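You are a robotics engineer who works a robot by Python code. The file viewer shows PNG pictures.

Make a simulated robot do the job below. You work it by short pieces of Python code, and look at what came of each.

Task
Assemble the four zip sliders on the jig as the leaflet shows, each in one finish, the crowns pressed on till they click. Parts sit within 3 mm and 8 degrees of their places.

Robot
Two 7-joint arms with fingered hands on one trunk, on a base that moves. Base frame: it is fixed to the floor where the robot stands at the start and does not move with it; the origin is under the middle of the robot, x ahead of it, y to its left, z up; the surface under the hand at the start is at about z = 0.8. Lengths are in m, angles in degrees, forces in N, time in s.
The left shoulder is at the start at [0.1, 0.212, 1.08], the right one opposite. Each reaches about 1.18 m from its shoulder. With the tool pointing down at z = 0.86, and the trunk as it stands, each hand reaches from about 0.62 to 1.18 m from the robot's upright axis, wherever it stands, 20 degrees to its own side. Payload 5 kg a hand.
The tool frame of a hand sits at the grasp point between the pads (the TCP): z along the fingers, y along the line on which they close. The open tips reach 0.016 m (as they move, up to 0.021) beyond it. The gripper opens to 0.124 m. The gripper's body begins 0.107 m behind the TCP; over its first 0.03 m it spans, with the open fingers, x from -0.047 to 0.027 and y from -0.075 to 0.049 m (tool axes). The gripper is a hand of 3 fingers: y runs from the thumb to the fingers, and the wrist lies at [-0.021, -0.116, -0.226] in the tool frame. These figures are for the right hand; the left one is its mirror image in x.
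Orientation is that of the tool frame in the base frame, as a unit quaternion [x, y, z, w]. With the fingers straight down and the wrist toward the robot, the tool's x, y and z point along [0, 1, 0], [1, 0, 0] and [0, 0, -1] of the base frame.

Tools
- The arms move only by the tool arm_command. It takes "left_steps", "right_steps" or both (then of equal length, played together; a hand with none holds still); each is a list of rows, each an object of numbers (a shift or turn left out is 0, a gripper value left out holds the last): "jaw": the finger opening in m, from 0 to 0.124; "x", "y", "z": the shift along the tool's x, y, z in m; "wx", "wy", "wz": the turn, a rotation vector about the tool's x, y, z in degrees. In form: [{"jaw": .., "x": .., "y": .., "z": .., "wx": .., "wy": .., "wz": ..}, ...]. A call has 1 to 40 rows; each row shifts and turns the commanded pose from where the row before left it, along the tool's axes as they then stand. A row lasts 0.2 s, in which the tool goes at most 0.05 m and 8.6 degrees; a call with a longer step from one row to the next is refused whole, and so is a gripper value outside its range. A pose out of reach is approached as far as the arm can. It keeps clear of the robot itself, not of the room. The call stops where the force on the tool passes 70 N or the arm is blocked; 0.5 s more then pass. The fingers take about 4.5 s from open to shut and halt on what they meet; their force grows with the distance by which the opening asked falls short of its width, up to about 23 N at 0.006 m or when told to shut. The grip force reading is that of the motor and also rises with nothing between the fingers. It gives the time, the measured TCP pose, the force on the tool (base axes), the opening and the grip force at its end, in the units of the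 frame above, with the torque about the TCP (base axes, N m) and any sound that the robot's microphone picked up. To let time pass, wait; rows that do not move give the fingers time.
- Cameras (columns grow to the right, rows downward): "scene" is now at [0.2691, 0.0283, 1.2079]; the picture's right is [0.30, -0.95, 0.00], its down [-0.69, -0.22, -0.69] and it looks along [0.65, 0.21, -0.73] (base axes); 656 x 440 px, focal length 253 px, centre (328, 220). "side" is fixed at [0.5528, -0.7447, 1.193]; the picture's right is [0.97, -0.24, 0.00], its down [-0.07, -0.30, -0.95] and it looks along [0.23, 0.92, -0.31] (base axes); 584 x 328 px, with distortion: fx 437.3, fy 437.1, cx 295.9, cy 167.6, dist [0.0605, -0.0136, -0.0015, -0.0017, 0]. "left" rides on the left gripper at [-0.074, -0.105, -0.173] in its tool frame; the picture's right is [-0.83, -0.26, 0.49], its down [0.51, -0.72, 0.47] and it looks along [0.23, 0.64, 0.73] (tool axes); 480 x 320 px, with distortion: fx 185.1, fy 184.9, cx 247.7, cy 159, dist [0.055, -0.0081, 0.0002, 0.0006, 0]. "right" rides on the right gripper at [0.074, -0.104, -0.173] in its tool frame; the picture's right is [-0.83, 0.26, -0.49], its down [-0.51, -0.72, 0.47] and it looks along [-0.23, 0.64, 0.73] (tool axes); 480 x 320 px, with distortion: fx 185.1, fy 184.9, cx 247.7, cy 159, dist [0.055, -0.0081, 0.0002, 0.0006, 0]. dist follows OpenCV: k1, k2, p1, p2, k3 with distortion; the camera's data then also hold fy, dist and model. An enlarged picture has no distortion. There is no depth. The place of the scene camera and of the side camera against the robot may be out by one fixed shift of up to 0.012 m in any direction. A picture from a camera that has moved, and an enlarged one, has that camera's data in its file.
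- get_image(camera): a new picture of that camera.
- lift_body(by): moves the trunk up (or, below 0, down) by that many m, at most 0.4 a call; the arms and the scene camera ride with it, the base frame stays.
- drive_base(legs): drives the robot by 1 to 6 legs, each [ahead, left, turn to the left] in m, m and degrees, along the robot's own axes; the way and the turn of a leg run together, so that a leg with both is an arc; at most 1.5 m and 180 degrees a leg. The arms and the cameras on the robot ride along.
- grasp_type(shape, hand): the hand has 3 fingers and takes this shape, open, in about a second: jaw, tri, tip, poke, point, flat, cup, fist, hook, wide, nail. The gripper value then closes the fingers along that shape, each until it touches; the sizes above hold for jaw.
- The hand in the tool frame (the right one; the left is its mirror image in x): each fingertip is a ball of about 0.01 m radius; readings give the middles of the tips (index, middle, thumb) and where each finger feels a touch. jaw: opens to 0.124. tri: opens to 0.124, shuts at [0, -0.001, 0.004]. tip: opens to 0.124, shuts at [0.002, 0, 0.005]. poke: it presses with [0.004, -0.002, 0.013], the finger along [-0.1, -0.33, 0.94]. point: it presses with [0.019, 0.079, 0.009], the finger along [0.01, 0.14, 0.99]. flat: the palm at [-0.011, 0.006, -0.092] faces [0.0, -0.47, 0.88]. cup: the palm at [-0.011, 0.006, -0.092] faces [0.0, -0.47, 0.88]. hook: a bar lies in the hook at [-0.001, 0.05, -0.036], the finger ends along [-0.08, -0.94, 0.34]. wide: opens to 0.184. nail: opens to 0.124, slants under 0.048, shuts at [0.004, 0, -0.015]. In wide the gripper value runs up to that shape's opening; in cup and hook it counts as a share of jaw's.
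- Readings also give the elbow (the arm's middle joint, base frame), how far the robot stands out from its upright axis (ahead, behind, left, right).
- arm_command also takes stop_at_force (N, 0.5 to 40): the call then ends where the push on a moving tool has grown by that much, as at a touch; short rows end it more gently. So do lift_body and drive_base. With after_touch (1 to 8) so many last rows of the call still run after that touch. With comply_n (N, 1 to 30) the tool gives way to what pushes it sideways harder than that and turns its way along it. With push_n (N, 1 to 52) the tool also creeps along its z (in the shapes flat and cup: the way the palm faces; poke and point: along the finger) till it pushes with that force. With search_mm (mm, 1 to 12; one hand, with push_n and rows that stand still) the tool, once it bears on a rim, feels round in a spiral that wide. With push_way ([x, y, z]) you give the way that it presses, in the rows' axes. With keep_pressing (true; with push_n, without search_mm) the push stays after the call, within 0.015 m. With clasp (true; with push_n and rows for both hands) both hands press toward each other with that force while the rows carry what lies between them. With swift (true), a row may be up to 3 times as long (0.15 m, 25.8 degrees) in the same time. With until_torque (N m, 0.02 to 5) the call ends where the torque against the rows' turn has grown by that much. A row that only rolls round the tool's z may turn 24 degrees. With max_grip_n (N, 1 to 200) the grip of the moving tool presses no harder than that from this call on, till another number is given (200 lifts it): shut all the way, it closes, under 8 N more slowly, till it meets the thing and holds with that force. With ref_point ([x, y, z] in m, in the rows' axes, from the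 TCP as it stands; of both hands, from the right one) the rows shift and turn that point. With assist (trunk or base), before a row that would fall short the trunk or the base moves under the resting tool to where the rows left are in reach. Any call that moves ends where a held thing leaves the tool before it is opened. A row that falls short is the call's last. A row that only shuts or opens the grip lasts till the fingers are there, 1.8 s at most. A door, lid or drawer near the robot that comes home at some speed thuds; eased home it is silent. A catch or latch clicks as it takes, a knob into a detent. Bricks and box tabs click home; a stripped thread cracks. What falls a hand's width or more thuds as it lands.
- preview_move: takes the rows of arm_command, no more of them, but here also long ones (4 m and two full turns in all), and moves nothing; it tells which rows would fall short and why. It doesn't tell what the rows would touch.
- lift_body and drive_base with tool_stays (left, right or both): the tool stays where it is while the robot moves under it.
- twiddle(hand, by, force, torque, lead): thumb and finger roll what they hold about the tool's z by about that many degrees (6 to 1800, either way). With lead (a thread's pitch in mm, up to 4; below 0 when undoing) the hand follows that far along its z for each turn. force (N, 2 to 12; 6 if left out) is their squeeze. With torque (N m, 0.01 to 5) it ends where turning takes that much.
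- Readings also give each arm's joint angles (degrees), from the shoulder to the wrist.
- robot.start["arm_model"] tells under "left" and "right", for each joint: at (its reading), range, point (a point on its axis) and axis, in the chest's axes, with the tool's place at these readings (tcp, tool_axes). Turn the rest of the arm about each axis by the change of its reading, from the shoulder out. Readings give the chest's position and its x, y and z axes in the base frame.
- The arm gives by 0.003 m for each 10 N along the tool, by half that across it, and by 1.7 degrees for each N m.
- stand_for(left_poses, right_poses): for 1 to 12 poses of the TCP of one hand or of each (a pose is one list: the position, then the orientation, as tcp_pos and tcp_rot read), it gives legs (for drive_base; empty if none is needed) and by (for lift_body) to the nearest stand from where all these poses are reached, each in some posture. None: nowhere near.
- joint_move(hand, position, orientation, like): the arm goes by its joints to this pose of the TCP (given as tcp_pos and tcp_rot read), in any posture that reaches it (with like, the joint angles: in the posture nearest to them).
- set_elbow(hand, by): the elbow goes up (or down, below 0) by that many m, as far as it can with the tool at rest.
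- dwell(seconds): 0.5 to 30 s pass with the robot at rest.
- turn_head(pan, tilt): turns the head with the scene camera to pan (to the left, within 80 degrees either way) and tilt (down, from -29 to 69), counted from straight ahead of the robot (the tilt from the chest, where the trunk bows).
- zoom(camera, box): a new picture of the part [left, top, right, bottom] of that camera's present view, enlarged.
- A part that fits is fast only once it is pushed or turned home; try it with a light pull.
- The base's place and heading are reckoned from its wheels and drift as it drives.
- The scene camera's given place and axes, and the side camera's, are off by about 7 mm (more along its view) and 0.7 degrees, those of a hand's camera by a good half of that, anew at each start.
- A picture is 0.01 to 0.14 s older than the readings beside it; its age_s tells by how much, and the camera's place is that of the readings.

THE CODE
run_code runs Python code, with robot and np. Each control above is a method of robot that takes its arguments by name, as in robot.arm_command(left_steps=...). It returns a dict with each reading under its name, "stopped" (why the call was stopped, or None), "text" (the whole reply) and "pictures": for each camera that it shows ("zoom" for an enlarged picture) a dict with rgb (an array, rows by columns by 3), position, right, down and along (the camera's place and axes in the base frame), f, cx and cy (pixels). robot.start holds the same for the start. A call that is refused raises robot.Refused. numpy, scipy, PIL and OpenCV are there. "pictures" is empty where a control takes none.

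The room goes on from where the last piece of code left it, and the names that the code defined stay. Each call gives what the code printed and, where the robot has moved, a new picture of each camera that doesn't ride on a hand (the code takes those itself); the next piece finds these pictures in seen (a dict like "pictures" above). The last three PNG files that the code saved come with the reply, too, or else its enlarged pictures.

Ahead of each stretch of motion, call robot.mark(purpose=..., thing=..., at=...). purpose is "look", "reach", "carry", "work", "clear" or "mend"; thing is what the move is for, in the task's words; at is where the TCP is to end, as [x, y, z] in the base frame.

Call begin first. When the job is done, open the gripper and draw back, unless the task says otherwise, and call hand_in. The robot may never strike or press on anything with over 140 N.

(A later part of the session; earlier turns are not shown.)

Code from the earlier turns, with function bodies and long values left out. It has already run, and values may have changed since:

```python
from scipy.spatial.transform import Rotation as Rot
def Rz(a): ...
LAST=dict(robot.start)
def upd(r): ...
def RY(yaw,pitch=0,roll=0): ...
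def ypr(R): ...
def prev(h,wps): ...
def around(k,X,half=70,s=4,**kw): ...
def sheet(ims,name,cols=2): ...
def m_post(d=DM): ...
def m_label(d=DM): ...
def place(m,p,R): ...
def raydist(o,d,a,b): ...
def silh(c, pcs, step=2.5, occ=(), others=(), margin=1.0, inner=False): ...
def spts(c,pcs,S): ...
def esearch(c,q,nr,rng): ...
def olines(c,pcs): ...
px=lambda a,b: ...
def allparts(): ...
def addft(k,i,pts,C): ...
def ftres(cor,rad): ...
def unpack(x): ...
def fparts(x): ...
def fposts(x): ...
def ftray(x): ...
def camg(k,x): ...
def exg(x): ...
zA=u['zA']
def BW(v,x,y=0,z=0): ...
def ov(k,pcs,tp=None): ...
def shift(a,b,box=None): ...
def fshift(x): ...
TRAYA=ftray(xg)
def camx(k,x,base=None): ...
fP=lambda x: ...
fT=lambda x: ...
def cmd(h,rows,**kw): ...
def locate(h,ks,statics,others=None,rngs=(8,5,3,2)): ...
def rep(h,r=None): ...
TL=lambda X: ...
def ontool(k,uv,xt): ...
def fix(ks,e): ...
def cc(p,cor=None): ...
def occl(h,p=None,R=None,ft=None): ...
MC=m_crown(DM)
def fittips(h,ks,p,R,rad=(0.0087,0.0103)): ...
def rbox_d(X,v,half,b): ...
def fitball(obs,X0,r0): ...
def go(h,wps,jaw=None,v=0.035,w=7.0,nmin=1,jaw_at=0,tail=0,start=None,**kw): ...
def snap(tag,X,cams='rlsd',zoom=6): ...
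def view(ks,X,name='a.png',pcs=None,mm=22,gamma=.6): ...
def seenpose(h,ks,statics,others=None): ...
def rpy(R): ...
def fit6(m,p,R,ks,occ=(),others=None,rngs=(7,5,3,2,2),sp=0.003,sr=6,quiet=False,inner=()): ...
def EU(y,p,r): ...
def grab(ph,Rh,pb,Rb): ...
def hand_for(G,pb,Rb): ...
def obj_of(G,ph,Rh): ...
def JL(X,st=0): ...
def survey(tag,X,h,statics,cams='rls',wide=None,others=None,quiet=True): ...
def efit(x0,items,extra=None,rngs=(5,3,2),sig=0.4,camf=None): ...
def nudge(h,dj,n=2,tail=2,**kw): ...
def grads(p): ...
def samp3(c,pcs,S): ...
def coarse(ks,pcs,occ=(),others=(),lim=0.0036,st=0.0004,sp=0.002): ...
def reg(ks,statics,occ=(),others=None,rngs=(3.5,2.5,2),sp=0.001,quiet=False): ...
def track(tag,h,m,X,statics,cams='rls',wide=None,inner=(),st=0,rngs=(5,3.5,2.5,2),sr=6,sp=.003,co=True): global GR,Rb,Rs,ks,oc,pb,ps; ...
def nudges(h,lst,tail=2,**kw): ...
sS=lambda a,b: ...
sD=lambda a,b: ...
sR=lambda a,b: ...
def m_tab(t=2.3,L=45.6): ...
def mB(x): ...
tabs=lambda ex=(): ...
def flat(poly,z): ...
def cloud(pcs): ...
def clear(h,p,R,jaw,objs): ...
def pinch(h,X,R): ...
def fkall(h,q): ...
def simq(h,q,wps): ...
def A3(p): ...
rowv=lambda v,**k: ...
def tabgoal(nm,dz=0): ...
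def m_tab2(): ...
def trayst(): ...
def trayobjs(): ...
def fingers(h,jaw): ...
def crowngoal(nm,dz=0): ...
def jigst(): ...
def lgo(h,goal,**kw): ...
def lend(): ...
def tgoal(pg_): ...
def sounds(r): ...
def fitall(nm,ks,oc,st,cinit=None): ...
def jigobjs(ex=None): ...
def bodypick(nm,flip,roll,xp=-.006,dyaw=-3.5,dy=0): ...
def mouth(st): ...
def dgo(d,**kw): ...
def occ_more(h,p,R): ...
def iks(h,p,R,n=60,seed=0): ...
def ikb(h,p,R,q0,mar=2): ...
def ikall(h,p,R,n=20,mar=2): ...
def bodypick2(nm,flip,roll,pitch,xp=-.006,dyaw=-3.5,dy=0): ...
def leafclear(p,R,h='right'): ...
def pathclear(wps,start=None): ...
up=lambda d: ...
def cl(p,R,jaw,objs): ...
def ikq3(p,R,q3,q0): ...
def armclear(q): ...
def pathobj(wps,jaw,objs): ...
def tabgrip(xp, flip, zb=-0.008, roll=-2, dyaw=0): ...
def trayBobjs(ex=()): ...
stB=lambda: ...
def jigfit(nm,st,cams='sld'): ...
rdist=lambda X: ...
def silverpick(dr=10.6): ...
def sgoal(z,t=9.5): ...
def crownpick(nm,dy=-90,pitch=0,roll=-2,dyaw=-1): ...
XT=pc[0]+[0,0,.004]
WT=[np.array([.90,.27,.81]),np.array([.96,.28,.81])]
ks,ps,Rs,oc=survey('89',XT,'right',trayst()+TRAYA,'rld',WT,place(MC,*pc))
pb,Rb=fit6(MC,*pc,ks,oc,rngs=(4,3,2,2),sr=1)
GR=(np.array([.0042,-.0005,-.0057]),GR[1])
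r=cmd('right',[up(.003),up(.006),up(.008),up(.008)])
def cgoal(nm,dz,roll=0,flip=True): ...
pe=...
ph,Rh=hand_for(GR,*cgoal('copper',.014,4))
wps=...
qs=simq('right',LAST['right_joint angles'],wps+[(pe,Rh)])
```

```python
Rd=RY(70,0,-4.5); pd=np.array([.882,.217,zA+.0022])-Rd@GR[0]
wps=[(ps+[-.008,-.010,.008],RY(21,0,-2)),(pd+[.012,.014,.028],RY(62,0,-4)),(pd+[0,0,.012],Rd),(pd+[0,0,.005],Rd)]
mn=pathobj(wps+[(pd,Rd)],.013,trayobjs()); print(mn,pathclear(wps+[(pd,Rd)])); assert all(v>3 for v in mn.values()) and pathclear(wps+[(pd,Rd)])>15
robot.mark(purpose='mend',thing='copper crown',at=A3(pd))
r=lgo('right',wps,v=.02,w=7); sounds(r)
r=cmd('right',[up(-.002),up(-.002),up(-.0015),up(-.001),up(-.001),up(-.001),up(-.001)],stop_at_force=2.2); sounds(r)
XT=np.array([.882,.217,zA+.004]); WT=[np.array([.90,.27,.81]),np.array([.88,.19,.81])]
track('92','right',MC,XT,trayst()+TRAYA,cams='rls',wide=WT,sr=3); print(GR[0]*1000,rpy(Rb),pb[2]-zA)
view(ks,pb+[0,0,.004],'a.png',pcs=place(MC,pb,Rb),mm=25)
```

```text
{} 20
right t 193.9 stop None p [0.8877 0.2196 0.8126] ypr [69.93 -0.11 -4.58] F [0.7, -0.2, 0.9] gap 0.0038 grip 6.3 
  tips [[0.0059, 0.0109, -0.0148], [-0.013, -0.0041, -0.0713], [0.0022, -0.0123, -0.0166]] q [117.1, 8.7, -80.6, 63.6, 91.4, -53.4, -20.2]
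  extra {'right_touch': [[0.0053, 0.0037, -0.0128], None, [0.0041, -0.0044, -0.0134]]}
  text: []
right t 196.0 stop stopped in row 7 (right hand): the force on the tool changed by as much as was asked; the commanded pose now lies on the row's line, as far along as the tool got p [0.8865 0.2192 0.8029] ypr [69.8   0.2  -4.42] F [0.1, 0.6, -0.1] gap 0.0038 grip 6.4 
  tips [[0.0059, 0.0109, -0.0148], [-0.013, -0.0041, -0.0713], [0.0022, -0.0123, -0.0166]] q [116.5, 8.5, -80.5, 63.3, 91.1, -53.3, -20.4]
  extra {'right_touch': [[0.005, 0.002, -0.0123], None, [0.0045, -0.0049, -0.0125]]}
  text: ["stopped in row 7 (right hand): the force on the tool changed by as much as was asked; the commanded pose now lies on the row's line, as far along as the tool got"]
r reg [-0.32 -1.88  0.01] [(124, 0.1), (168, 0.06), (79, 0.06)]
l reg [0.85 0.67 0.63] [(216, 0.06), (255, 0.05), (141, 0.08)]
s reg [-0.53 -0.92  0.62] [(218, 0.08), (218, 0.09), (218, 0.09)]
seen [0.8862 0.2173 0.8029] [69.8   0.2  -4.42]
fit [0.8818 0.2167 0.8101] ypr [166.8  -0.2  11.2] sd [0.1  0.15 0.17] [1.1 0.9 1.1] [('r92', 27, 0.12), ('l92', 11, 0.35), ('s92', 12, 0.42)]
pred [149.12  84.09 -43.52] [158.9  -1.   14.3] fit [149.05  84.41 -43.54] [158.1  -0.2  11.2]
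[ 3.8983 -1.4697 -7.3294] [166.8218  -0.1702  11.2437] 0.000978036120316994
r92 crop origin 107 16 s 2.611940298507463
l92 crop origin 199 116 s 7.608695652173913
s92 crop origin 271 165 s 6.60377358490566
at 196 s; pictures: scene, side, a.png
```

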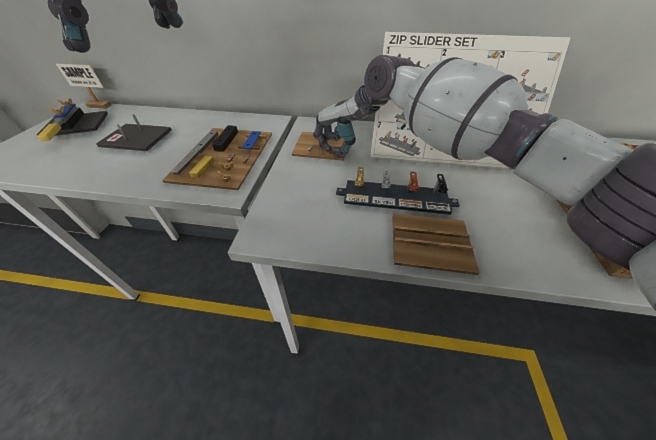

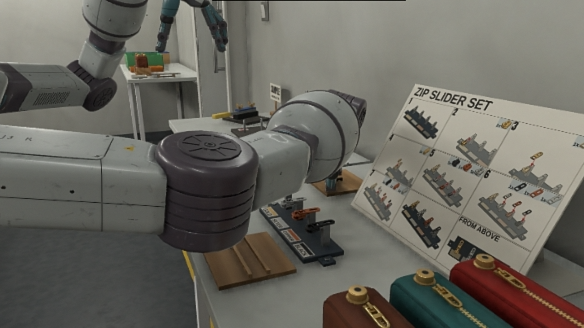

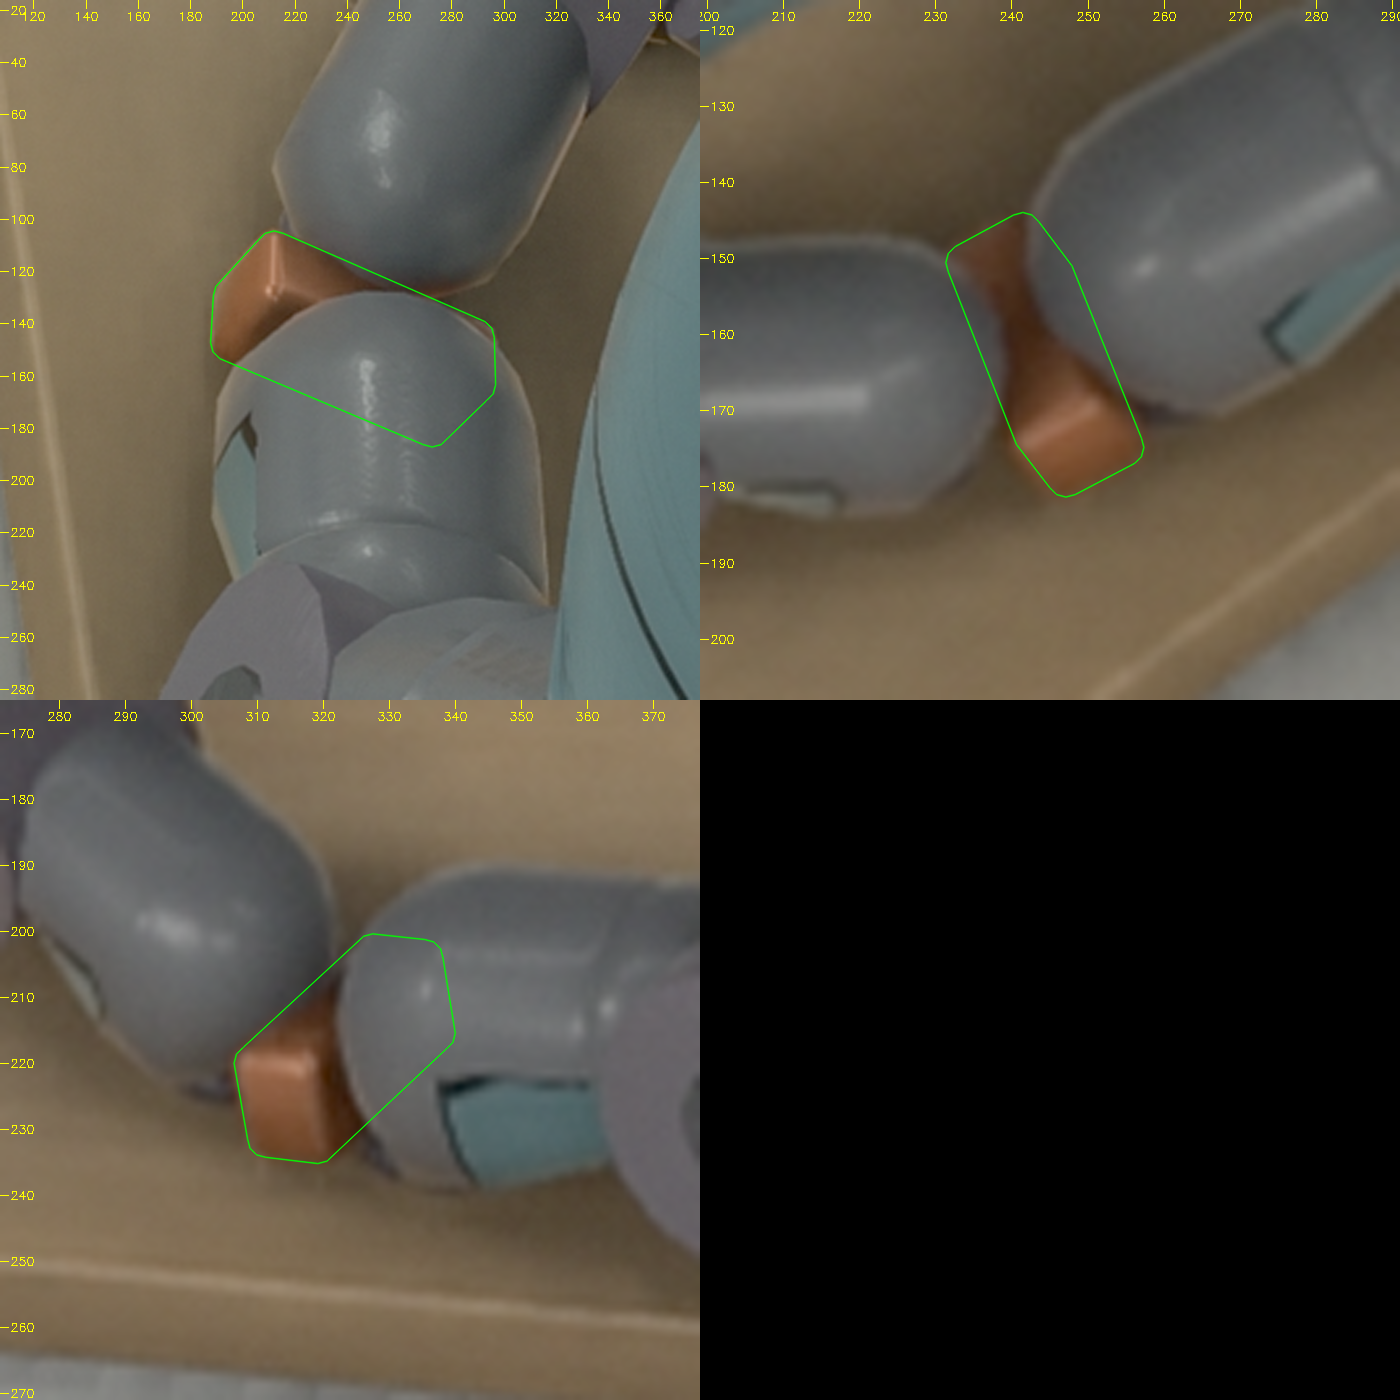

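```python
def endpick(pc,zb=-.0004,cx=.0003):
    y=(rpy(pc[1])[0]+90)%180-90; R=RY(y-3.5,0,0); return pc[0]-R@[cx,-.0008,zb],R
pc=(np.r_[pb[:2]+[0,.0],zA],Rz(rpy(Rb)[0]-180)); pk,Rk=endpick(pc)
robot.mark(purpose='mend',thing='copper crown',at=A3(pk))
r=cmd('right',[{'jaw':.020}]); sounds(r)
wps=[(ps+[0,0,.012],RY(66,0,-3)),((ps+pk)/2+[0,0,.016],RY(25,0,-1)),(pk+[0,0,.011],Rk)]
mn=pathobj(wps,.020,trayobjs()); print(mn,pathclear(wps)); assert all(v>3 for v in mn.values())
r=lgo('right',wps,v=.007,w=7.5,tail=1); sounds(r)
ks,ps,Rs,oc=survey('93',XT,'right',trayst()+TRAYA,'rlsd',WT,place(MC,*pc)); lend()
pb,Rb=fit6(MC,pc[0]+coarse(ks,place(MC,*pc),oc),pc[1],ks,oc,rngs=(5,4,3,2,2),sr=3)
view(ks,XT,'a.png',pcs=place(MC,pb,Rb),mm=30)
```

```text
right t 197.7 stop None p [0.8855 0.2194 0.8037] ypr [69.91  0.2  -4.43] F [-0.3, 0.5, 1.6] gap 0.0243 grip 0.0 
  tips [[0.0046, 0.0191, -0.015], [-0.0128, -0.0041, -0.0569], [0.0032, -0.0231, -0.0179]] q [116.5, 8.5, -80.5, 63.2, 91.1, -53.4, -20.4]
  extra {'right_mean force': [-0.04, 0.39, 1.34], 'right_touch': [None, None, [0.0024, -0.0238, -0.0061]]}
  text: []
{} 22
right t 201.1 stop None p [0.8821 0.218  0.8193] ypr [-16.77   0.05  -0.32] F [-0.9, 0.1, 0.0] gap 0.022 grip 0.0 
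  tips [[0.0046, 0.0191, -0.015], [-0.0128, -0.0041, -0.0569], [0.0032, -0.0226, -0.0155]] q [124.3, -0.8, -92.0, 68.7, 51.7, -85.8, 88.5]
  text: []
r reg [ 0.08 -0.65 -0.87] [(33, 0.04), (18, 0.19), (26, 0.07)]
l reg [0.83 0.75 0.65] [(214, 0.07), (255, 0.07), (132, 0.09)]
s reg [-0.96 -1.1   0.94] [(274, 0.11), (273, 0.11), (274, 0.11)]
d reg [ 0.38 -0.3  -0.03] [(229, 0.09), (221, 0.12), (226, 0.13)]
seen [0.8822 0.2174 0.8184] [-16.77   0.05  -0.32]
move err [-0.18  1.17 -1.27] [-0.09 -0.31 -0.09] dq [  7.8  -9.3 -11.5   5.5 -39.4 -32.4 108.9]
fit [0.8827 0.2164 0.8087] ypr [-15.4  -0.3  -1.1] sd [0.04 0.03 0.04] [0.5 0.4 0.3] [('r93', 45, 0.19), ('s93', 34, 0.35), ('d93', 43, 0.49)]
r93 crop origin 86 9 s 2.3333333333333335
l93 crop origin 191 107 s 6.363636363636363
s93 crop origin 261 157 s 5.555555555555555
d93 crop origin 216 88 s 4.861111111111111
at 201 s; pictures: scene, side, a.png
```

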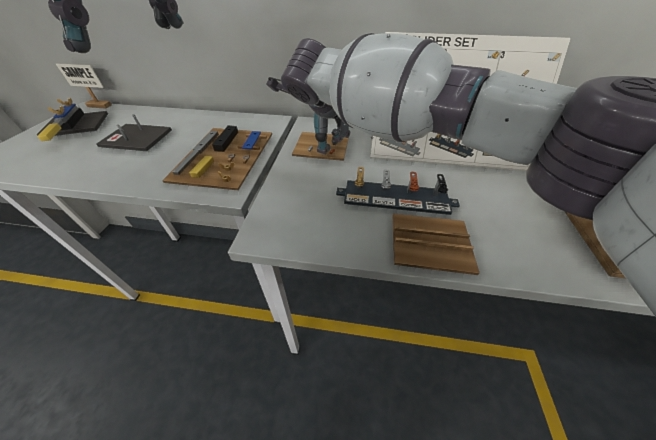

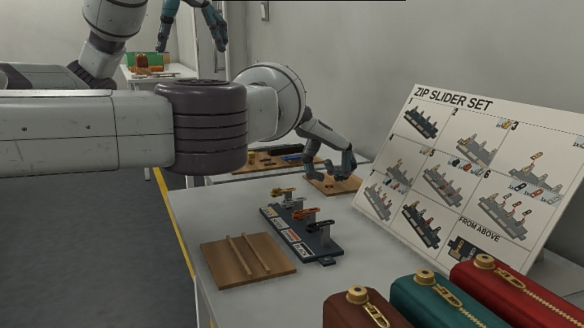

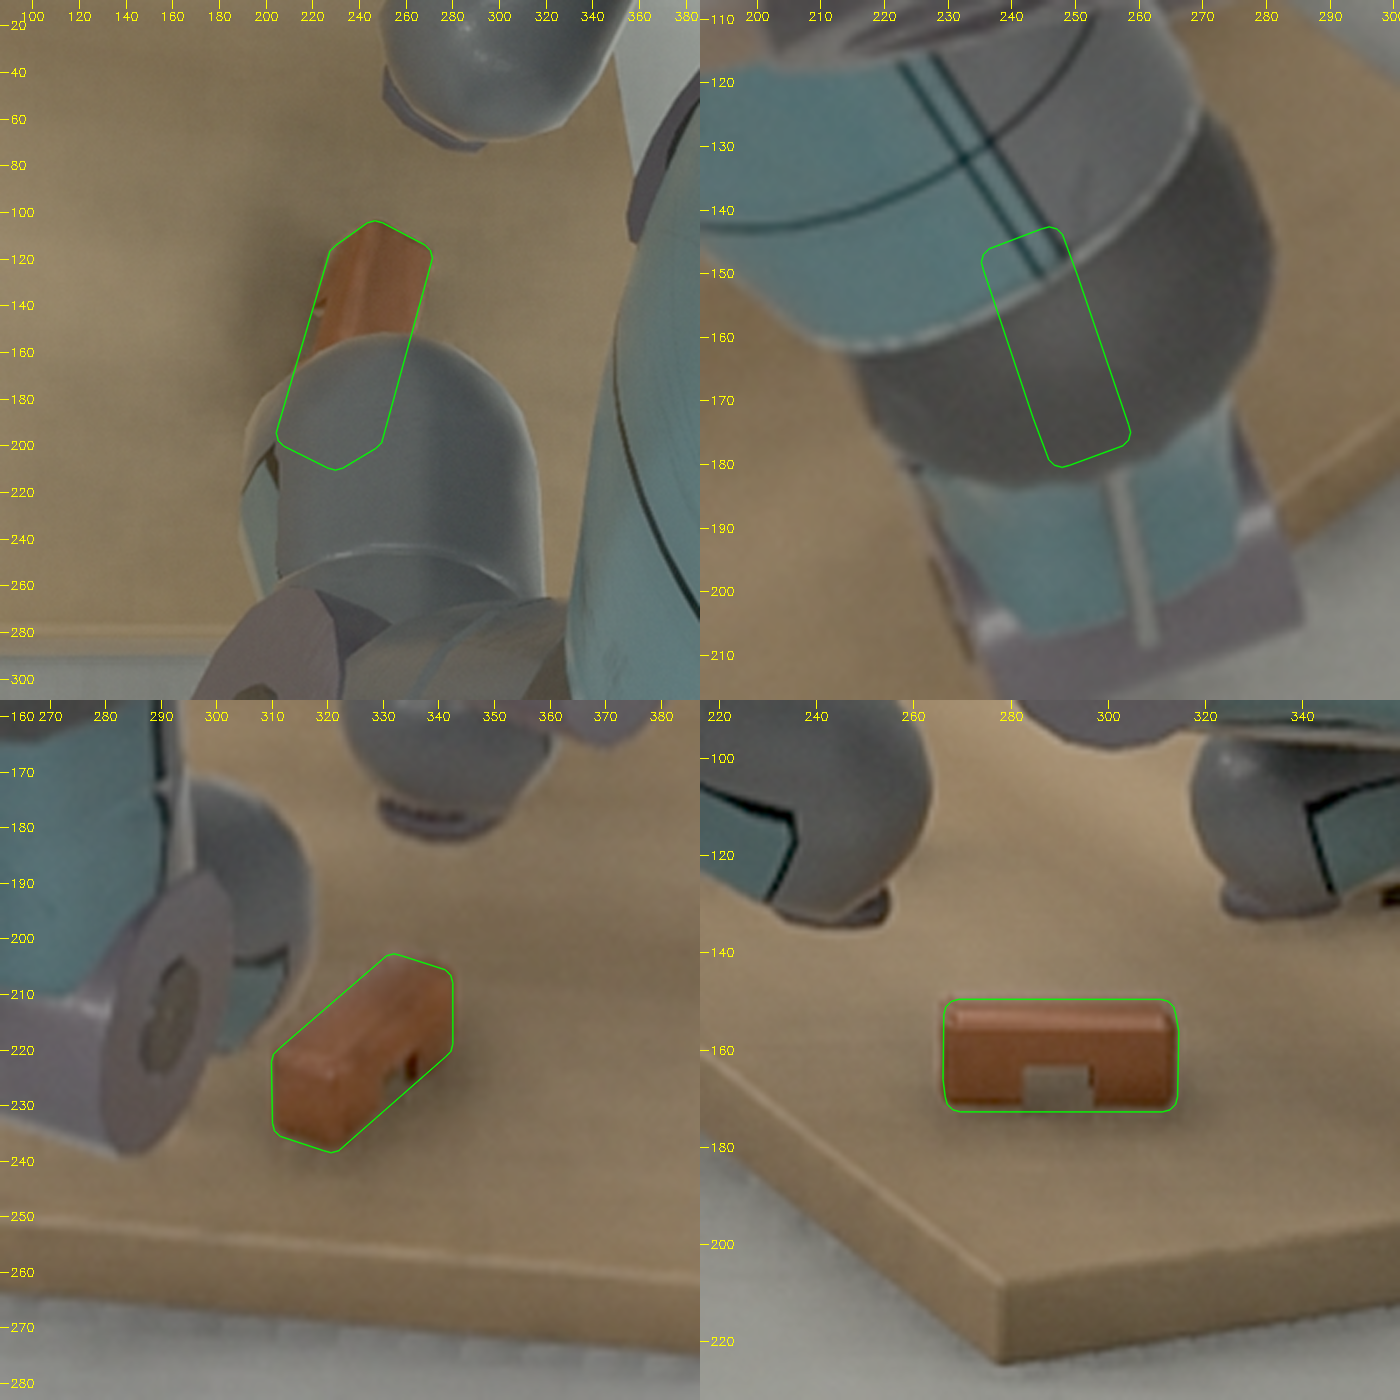

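```python
pc=(np.r_[pb[:2],zA-.0002],Rz(-15.4)); pk,Rk=endpick(pc,-.0012)
robot.mark(purpose='reach',thing='copper crown',at=A3(pk))
r=lgo('right',[(pk+[0,0,.005],Rk),(pk,Rk)],v=.004,tail=1,stop_at_force=3); sounds(r)
WT=[np.array([.90,.27,.81]),np.array([.88,.19,.81]),np.array([.96,.24,.81])]
ks,ps,Rs,oc=survey('94',XT,'right',trayst()+TRAYA,'rsd',WT,place(MC,*pc)); lend()
pb,Rb=fit6(MC,*pc,ks,oc,rngs=(4,3,2,2),sr=1); GR=grab(ps,Rs,pb,Rb); print(GR[0]*1000)
view(ks,XT,'a.png',pcs=place(MC,pb,Rb),mm=25)
```

```text
right t 202.1 stop None p [0.8847 0.2175 0.8086] ypr [-18.72  -0.12  -0.38] F [0.5, -0.2, 0.8] gap 0.022 grip 0.1 
  tips [[0.0046, 0.0191, -0.015], [-0.0128, -0.0041, -0.0569], [0.0032, -0.0226, -0.0155]] q [124.3, -1.4, -93.2, 67.6, 52.0, -85.9, 90.3]
  text: []
r reg [-0.18 -1.85 -0.49] [(13, 0.07), (12, 0.05), (146, 0.11)]
s reg [-0.84 -0.96  0.8 ] [(254, 0.09), (256, 0.09), (255, 0.1), (254, 0.13)]
d reg [ 0.36 -0.31 -0.04] [(205, 0.1), (198, 0.11), (202, 0.15), (185, 0.1)]
seen [0.8845 0.2157 0.8082] [-18.72  -0.12  -0.38]
move err [ 1.15 -0.38  0.44] [-0.28 -0.28  0.18] dq [ 0.  -0.6 -1.2 -1.1  0.3 -0.1  1.8]
fit [0.8826 0.2166 0.809 ] ypr [-15.8   0.4  -1.2] sd [0.04 0.04 0.04] [0.5 0.4 0.3] [('r94', 48, 0.23), ('s94', 24, 0.35), ('d94', 40, 0.55)]
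[ 0.2119 -2.1103 -0.8193]
r94 crop origin 100 27 s 2.6717557251908395
s94 crop origin 271 166 s 6.60377358490566
d94 crop origin 228 100 s 5.833333333333333
at 202 s; pictures: scene, side, a.png
```

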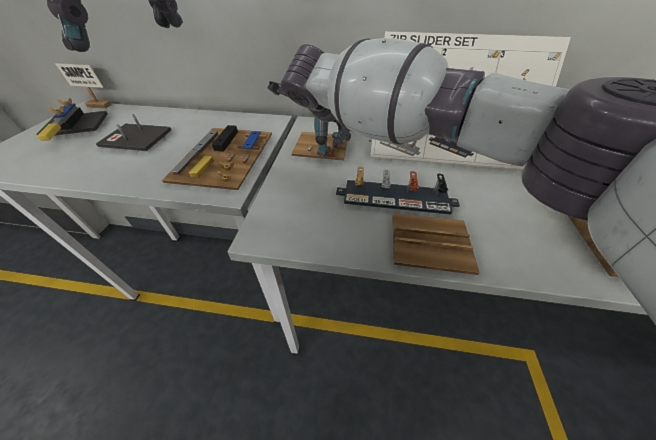

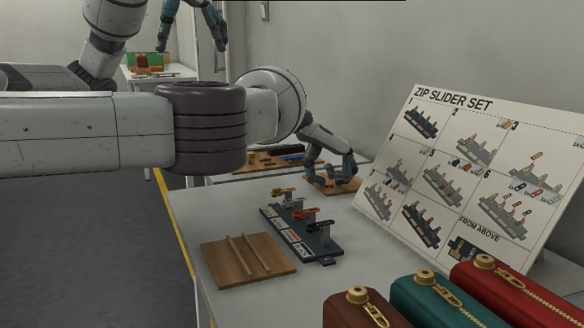

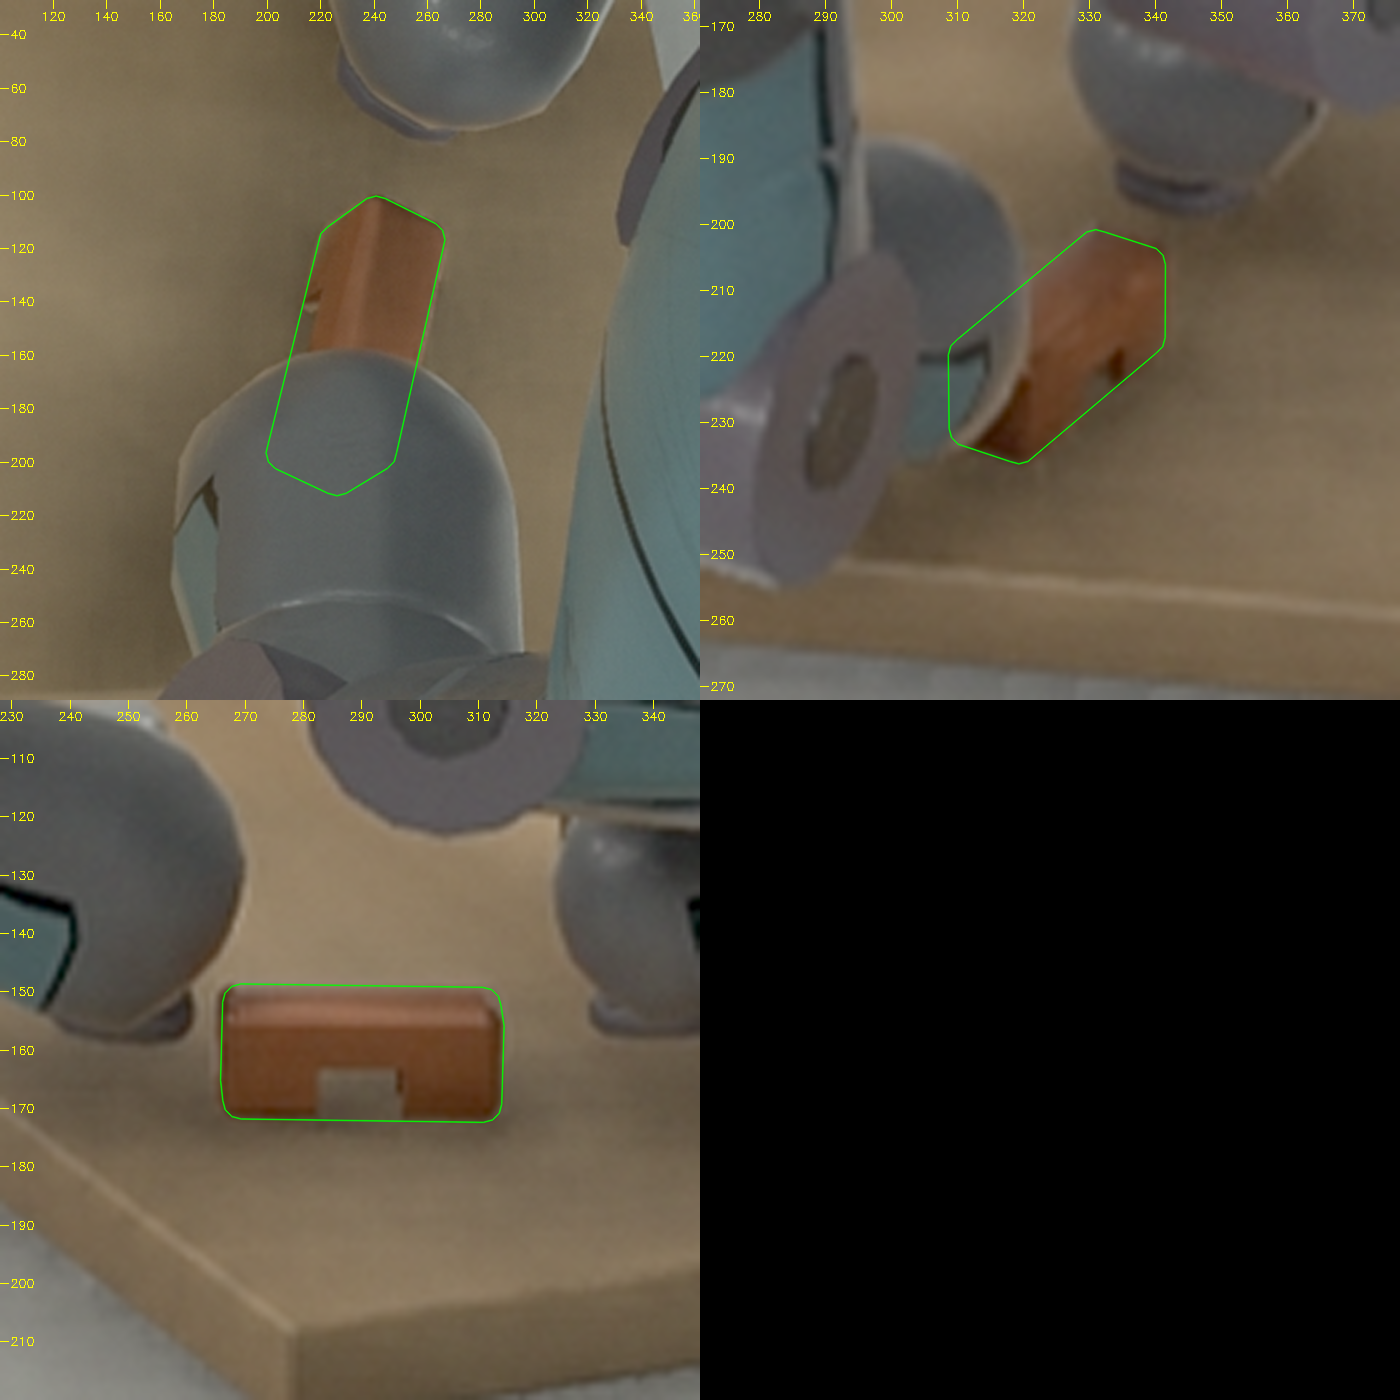

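```python
r=cmd('right',[{'x':-.0003,'y':-.0016,'z':.0009},{'jaw':0.0},{'x':0.0},{'x':0.0}],max_grip_n=5); sounds(r)
assert r['stopped'] is None and .010<r['right_finger_gap']<.017
GR=(np.array([.0005,-.0005,-.0012]),GR[1])
robot.mark(purpose='carry',thing='copper crown',at=A3(crowngoal('copper',.001)[0]))
r=cmd('right',[up(.002),up(.005),up(.008)]); sounds(r)
track('95','right',MC,XT+[0,0,.014],trayst()+TRAYA,cams='rsd',wide=WT,sr=3); print(GR[0]*1000,rpy(Rb))
view(ks,pb+[0,0,.004],'a.png',pcs=place(MC,pb,Rb),mm=25)
```

```text
right t 203.8 stop None p [0.8811 0.2155 0.8096] ypr [-18.74  -0.11  -0.33] F [0.0, 0.4, 2.0] gap 0.012 grip 4.8 
  tips [[0.0056, 0.0153, -0.0141], [-0.0128, -0.0053, -0.0675], [0.0034, -0.0194, -0.0157]] q [124.3, -1.2, -93.1, 68.2, 51.9, -86.1, 90.6]
  extra {'right_mean force': [-0.02, -0.02, 0.53], 'right_touch': [[0.0001, 0.0083, -0.0065], None, [-0.0008, -0.0112, -0.0065]]}
  text: []
right t 204.9 stop None p [0.8822 0.2167 0.8235] ypr [-18.83  -0.04  -0.31] F [-0.3, -0.2, 0.1] gap 0.0119 grip 4.7 
  tips [[0.0056, 0.0153, -0.0141], [-0.0131, -0.0034, -0.0682], [0.0034, -0.0194, -0.0157]] q [124.9, -1.1, -92.3, 68.3, 52.3, -86.9, 90.0]
  extra {'right_touch': [[-0.0004, 0.0077, -0.0059], None, [-0.0007, -0.0119, -0.0055]]}
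  text: []
r reg [ 0.29 -1.45 -1.44] [(13, 0.11), (13, 0.09), (35, 0.08), (157, 0.11)]
s reg [-0.95 -1.13  0.98] [(283, 0.12), (286, 0.11), (283, 0.11), (284, 0.13)]
d reg [ 0.34 -0.41  0.  ] [(257, 0.09), (250, 0.09), (253, 0.15), (233, 0.11)]
seen [0.8825 0.2152 0.8221] [-18.83  -0.04  -0.31]
fit [0.8818 0.2166 0.8235] ypr [-14.3   0.4  -8.5] sd [0.05 0.04 0.04] [0.5 0.4 0.4] [('r95', 35, 0.25), ('s95', 17, 0.42), ('d95', 41, 0.52)]
pred [149.22  83.5  -30.37] [-24.6   0.4  -1.1] fit [148.97  84.24 -30.16] [-23.    0.4  -8.5]
[ 1.0423 -1.07   -1.4081] [-14.2597   0.4304  -8.5396]
r95 crop origin 107 29 s 2.6717557251908395
s95 crop origin 272 169 s 6.60377358490566
d95 crop origin 228 104 s 5.833333333333333
at 205 s; pictures: scene, side, a.png
```

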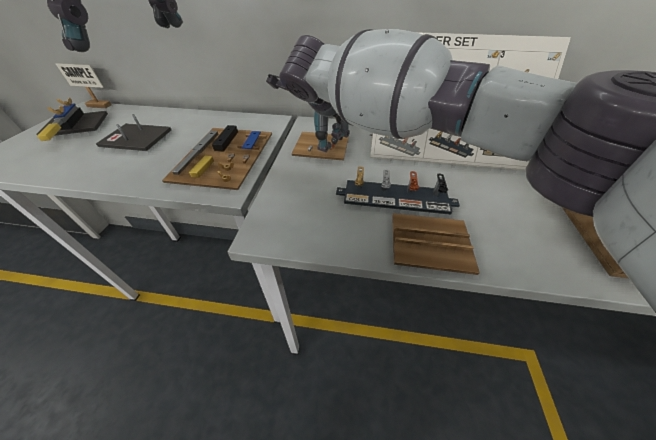

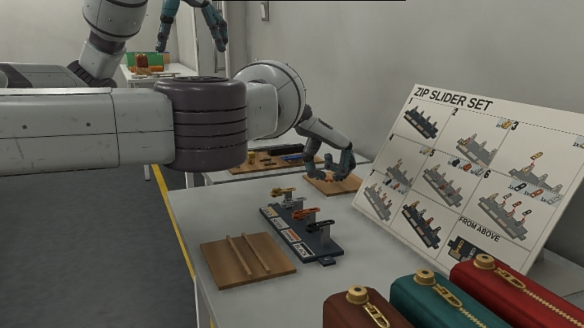

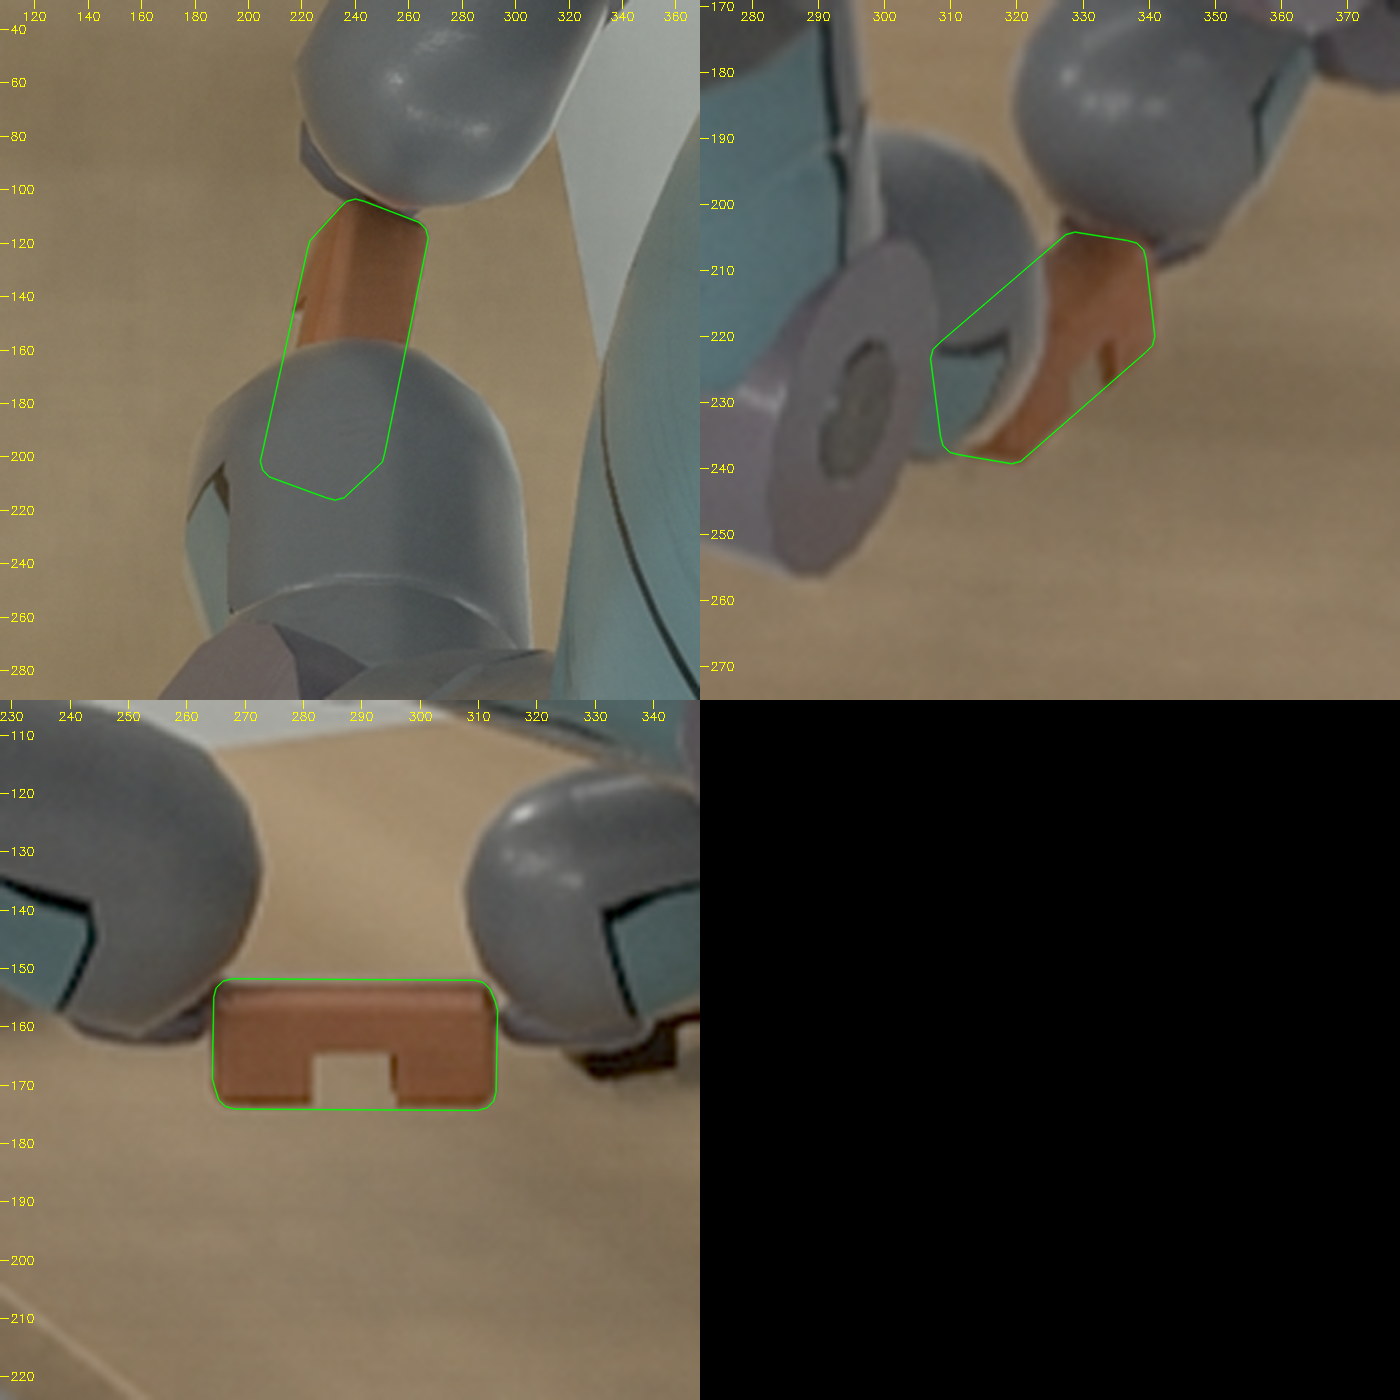

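```python
r=upd(robot.dwell(seconds=1.0))
track('96','right',MC,XT+[0,0,.014],trayst()+TRAYA,cams='rsd',wide=WT,sr=3); print(GR[0]*1000,rpy(Rb))
view(['r95','r96','s95','s96'],pb+[0,0,.004],'a.png',mm=18)
```

```text
r reg [ 0.27 -1.47 -1.5 ] [(13, 0.14), (13, 0.1), (35, 0.09), (158, 0.12)]
s reg [-0.93 -1.13  0.98] [(284, 0.13), (283, 0.11), (286, 0.11), (281, 0.13)]
d reg [ 0.34 -0.4  -0.  ] [(254, 0.09), (255, 0.1), (251, 0.14), (225, 0.1)]
seen [0.8824 0.2153 0.8222] [-18.84  -0.05  -0.32]
fit [0.8817 0.2164 0.8237] ypr [-13.9   0.5 -10. ] sd [0.05 0.04 0.04] [0.5 0.4 0.4] [('r96', 34, 0.2), ('s96', 18, 0.42), ('d96', 41, 0.37)]
pred [148.87  84.29 -29.99] [-23.    0.4  -8.5] fit [148.83  84.11 -29.95] [-22.7   0.5 -10. ]
[ 0.8623 -1.0248 -1.4486] [-13.8879   0.53    -9.9574]
r95 crop origin 145 67 s 3.723404255319149
r96 crop origin 145 67 s 3.723404255319149
s95 crop origin 287 184 s 9.210526315789474
s96 crop origin 287 184 s 9.210526315789474
at 206 s; pictures: scene, side, a.png
```

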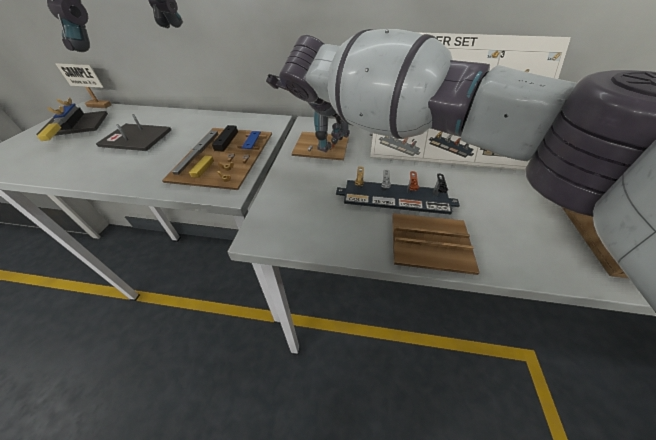

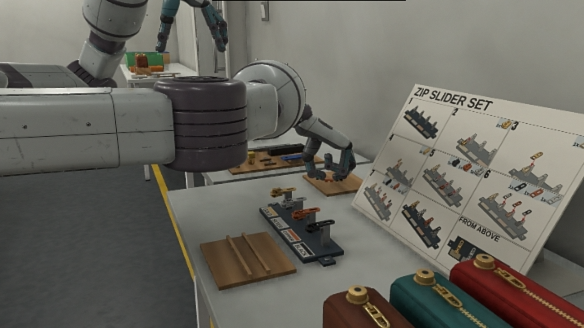

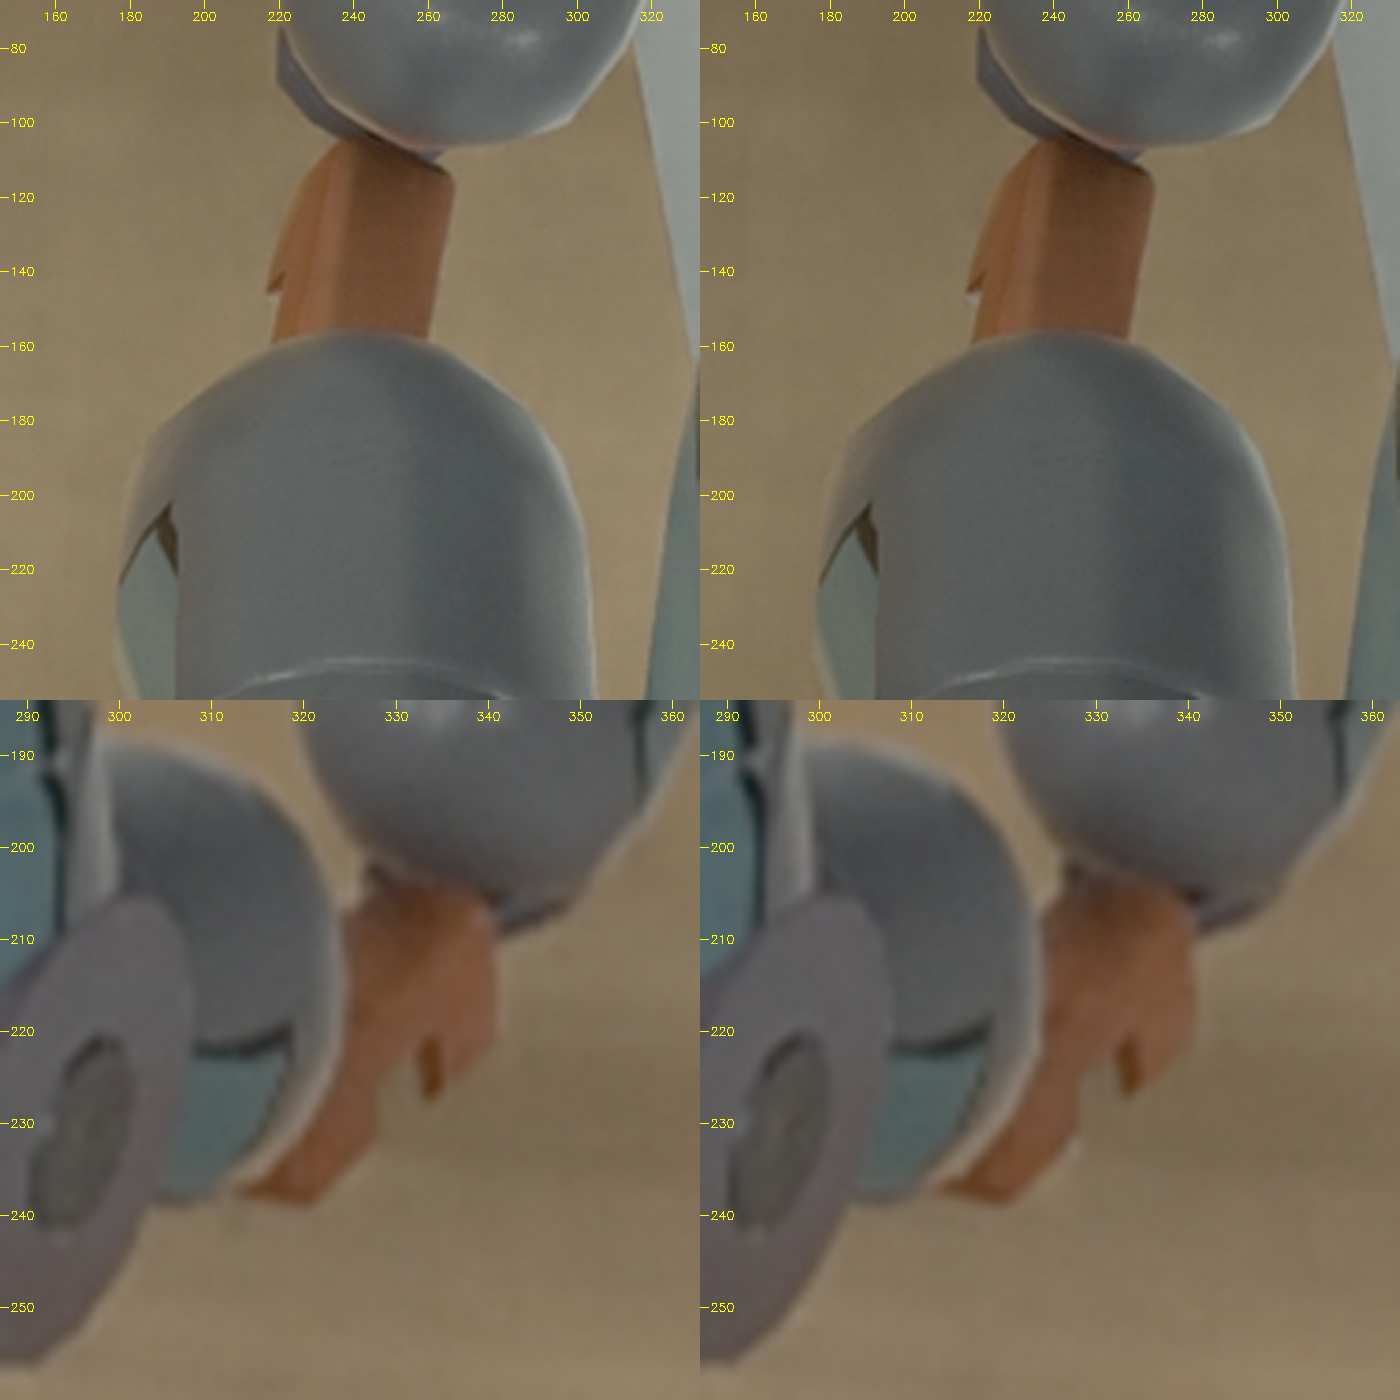

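```python
ims=[]
for k,X in(('r89',np.array([.96,.3204,zA+.004])),('r94',np.array([.8826,.2166,zA+.004])),('r58',np.array([.9219,.2566,zA+.004])),('d88',np.array([.96,.3204,zA+.004]))):
    ims.append(around(k,X,70 if k[0]=='r' else 30,s=5 if k[0]=='r' else 11.6,gamma=.6))
sheet(ims,'a.png')
```

```text
r89 crop origin 157 79 s 5
r94 crop origin 163 86 s 5
r58 crop origin 55 0 s 5
d88 crop origin 261 133 s 11.6
at 206 s; pictures: a.png
```

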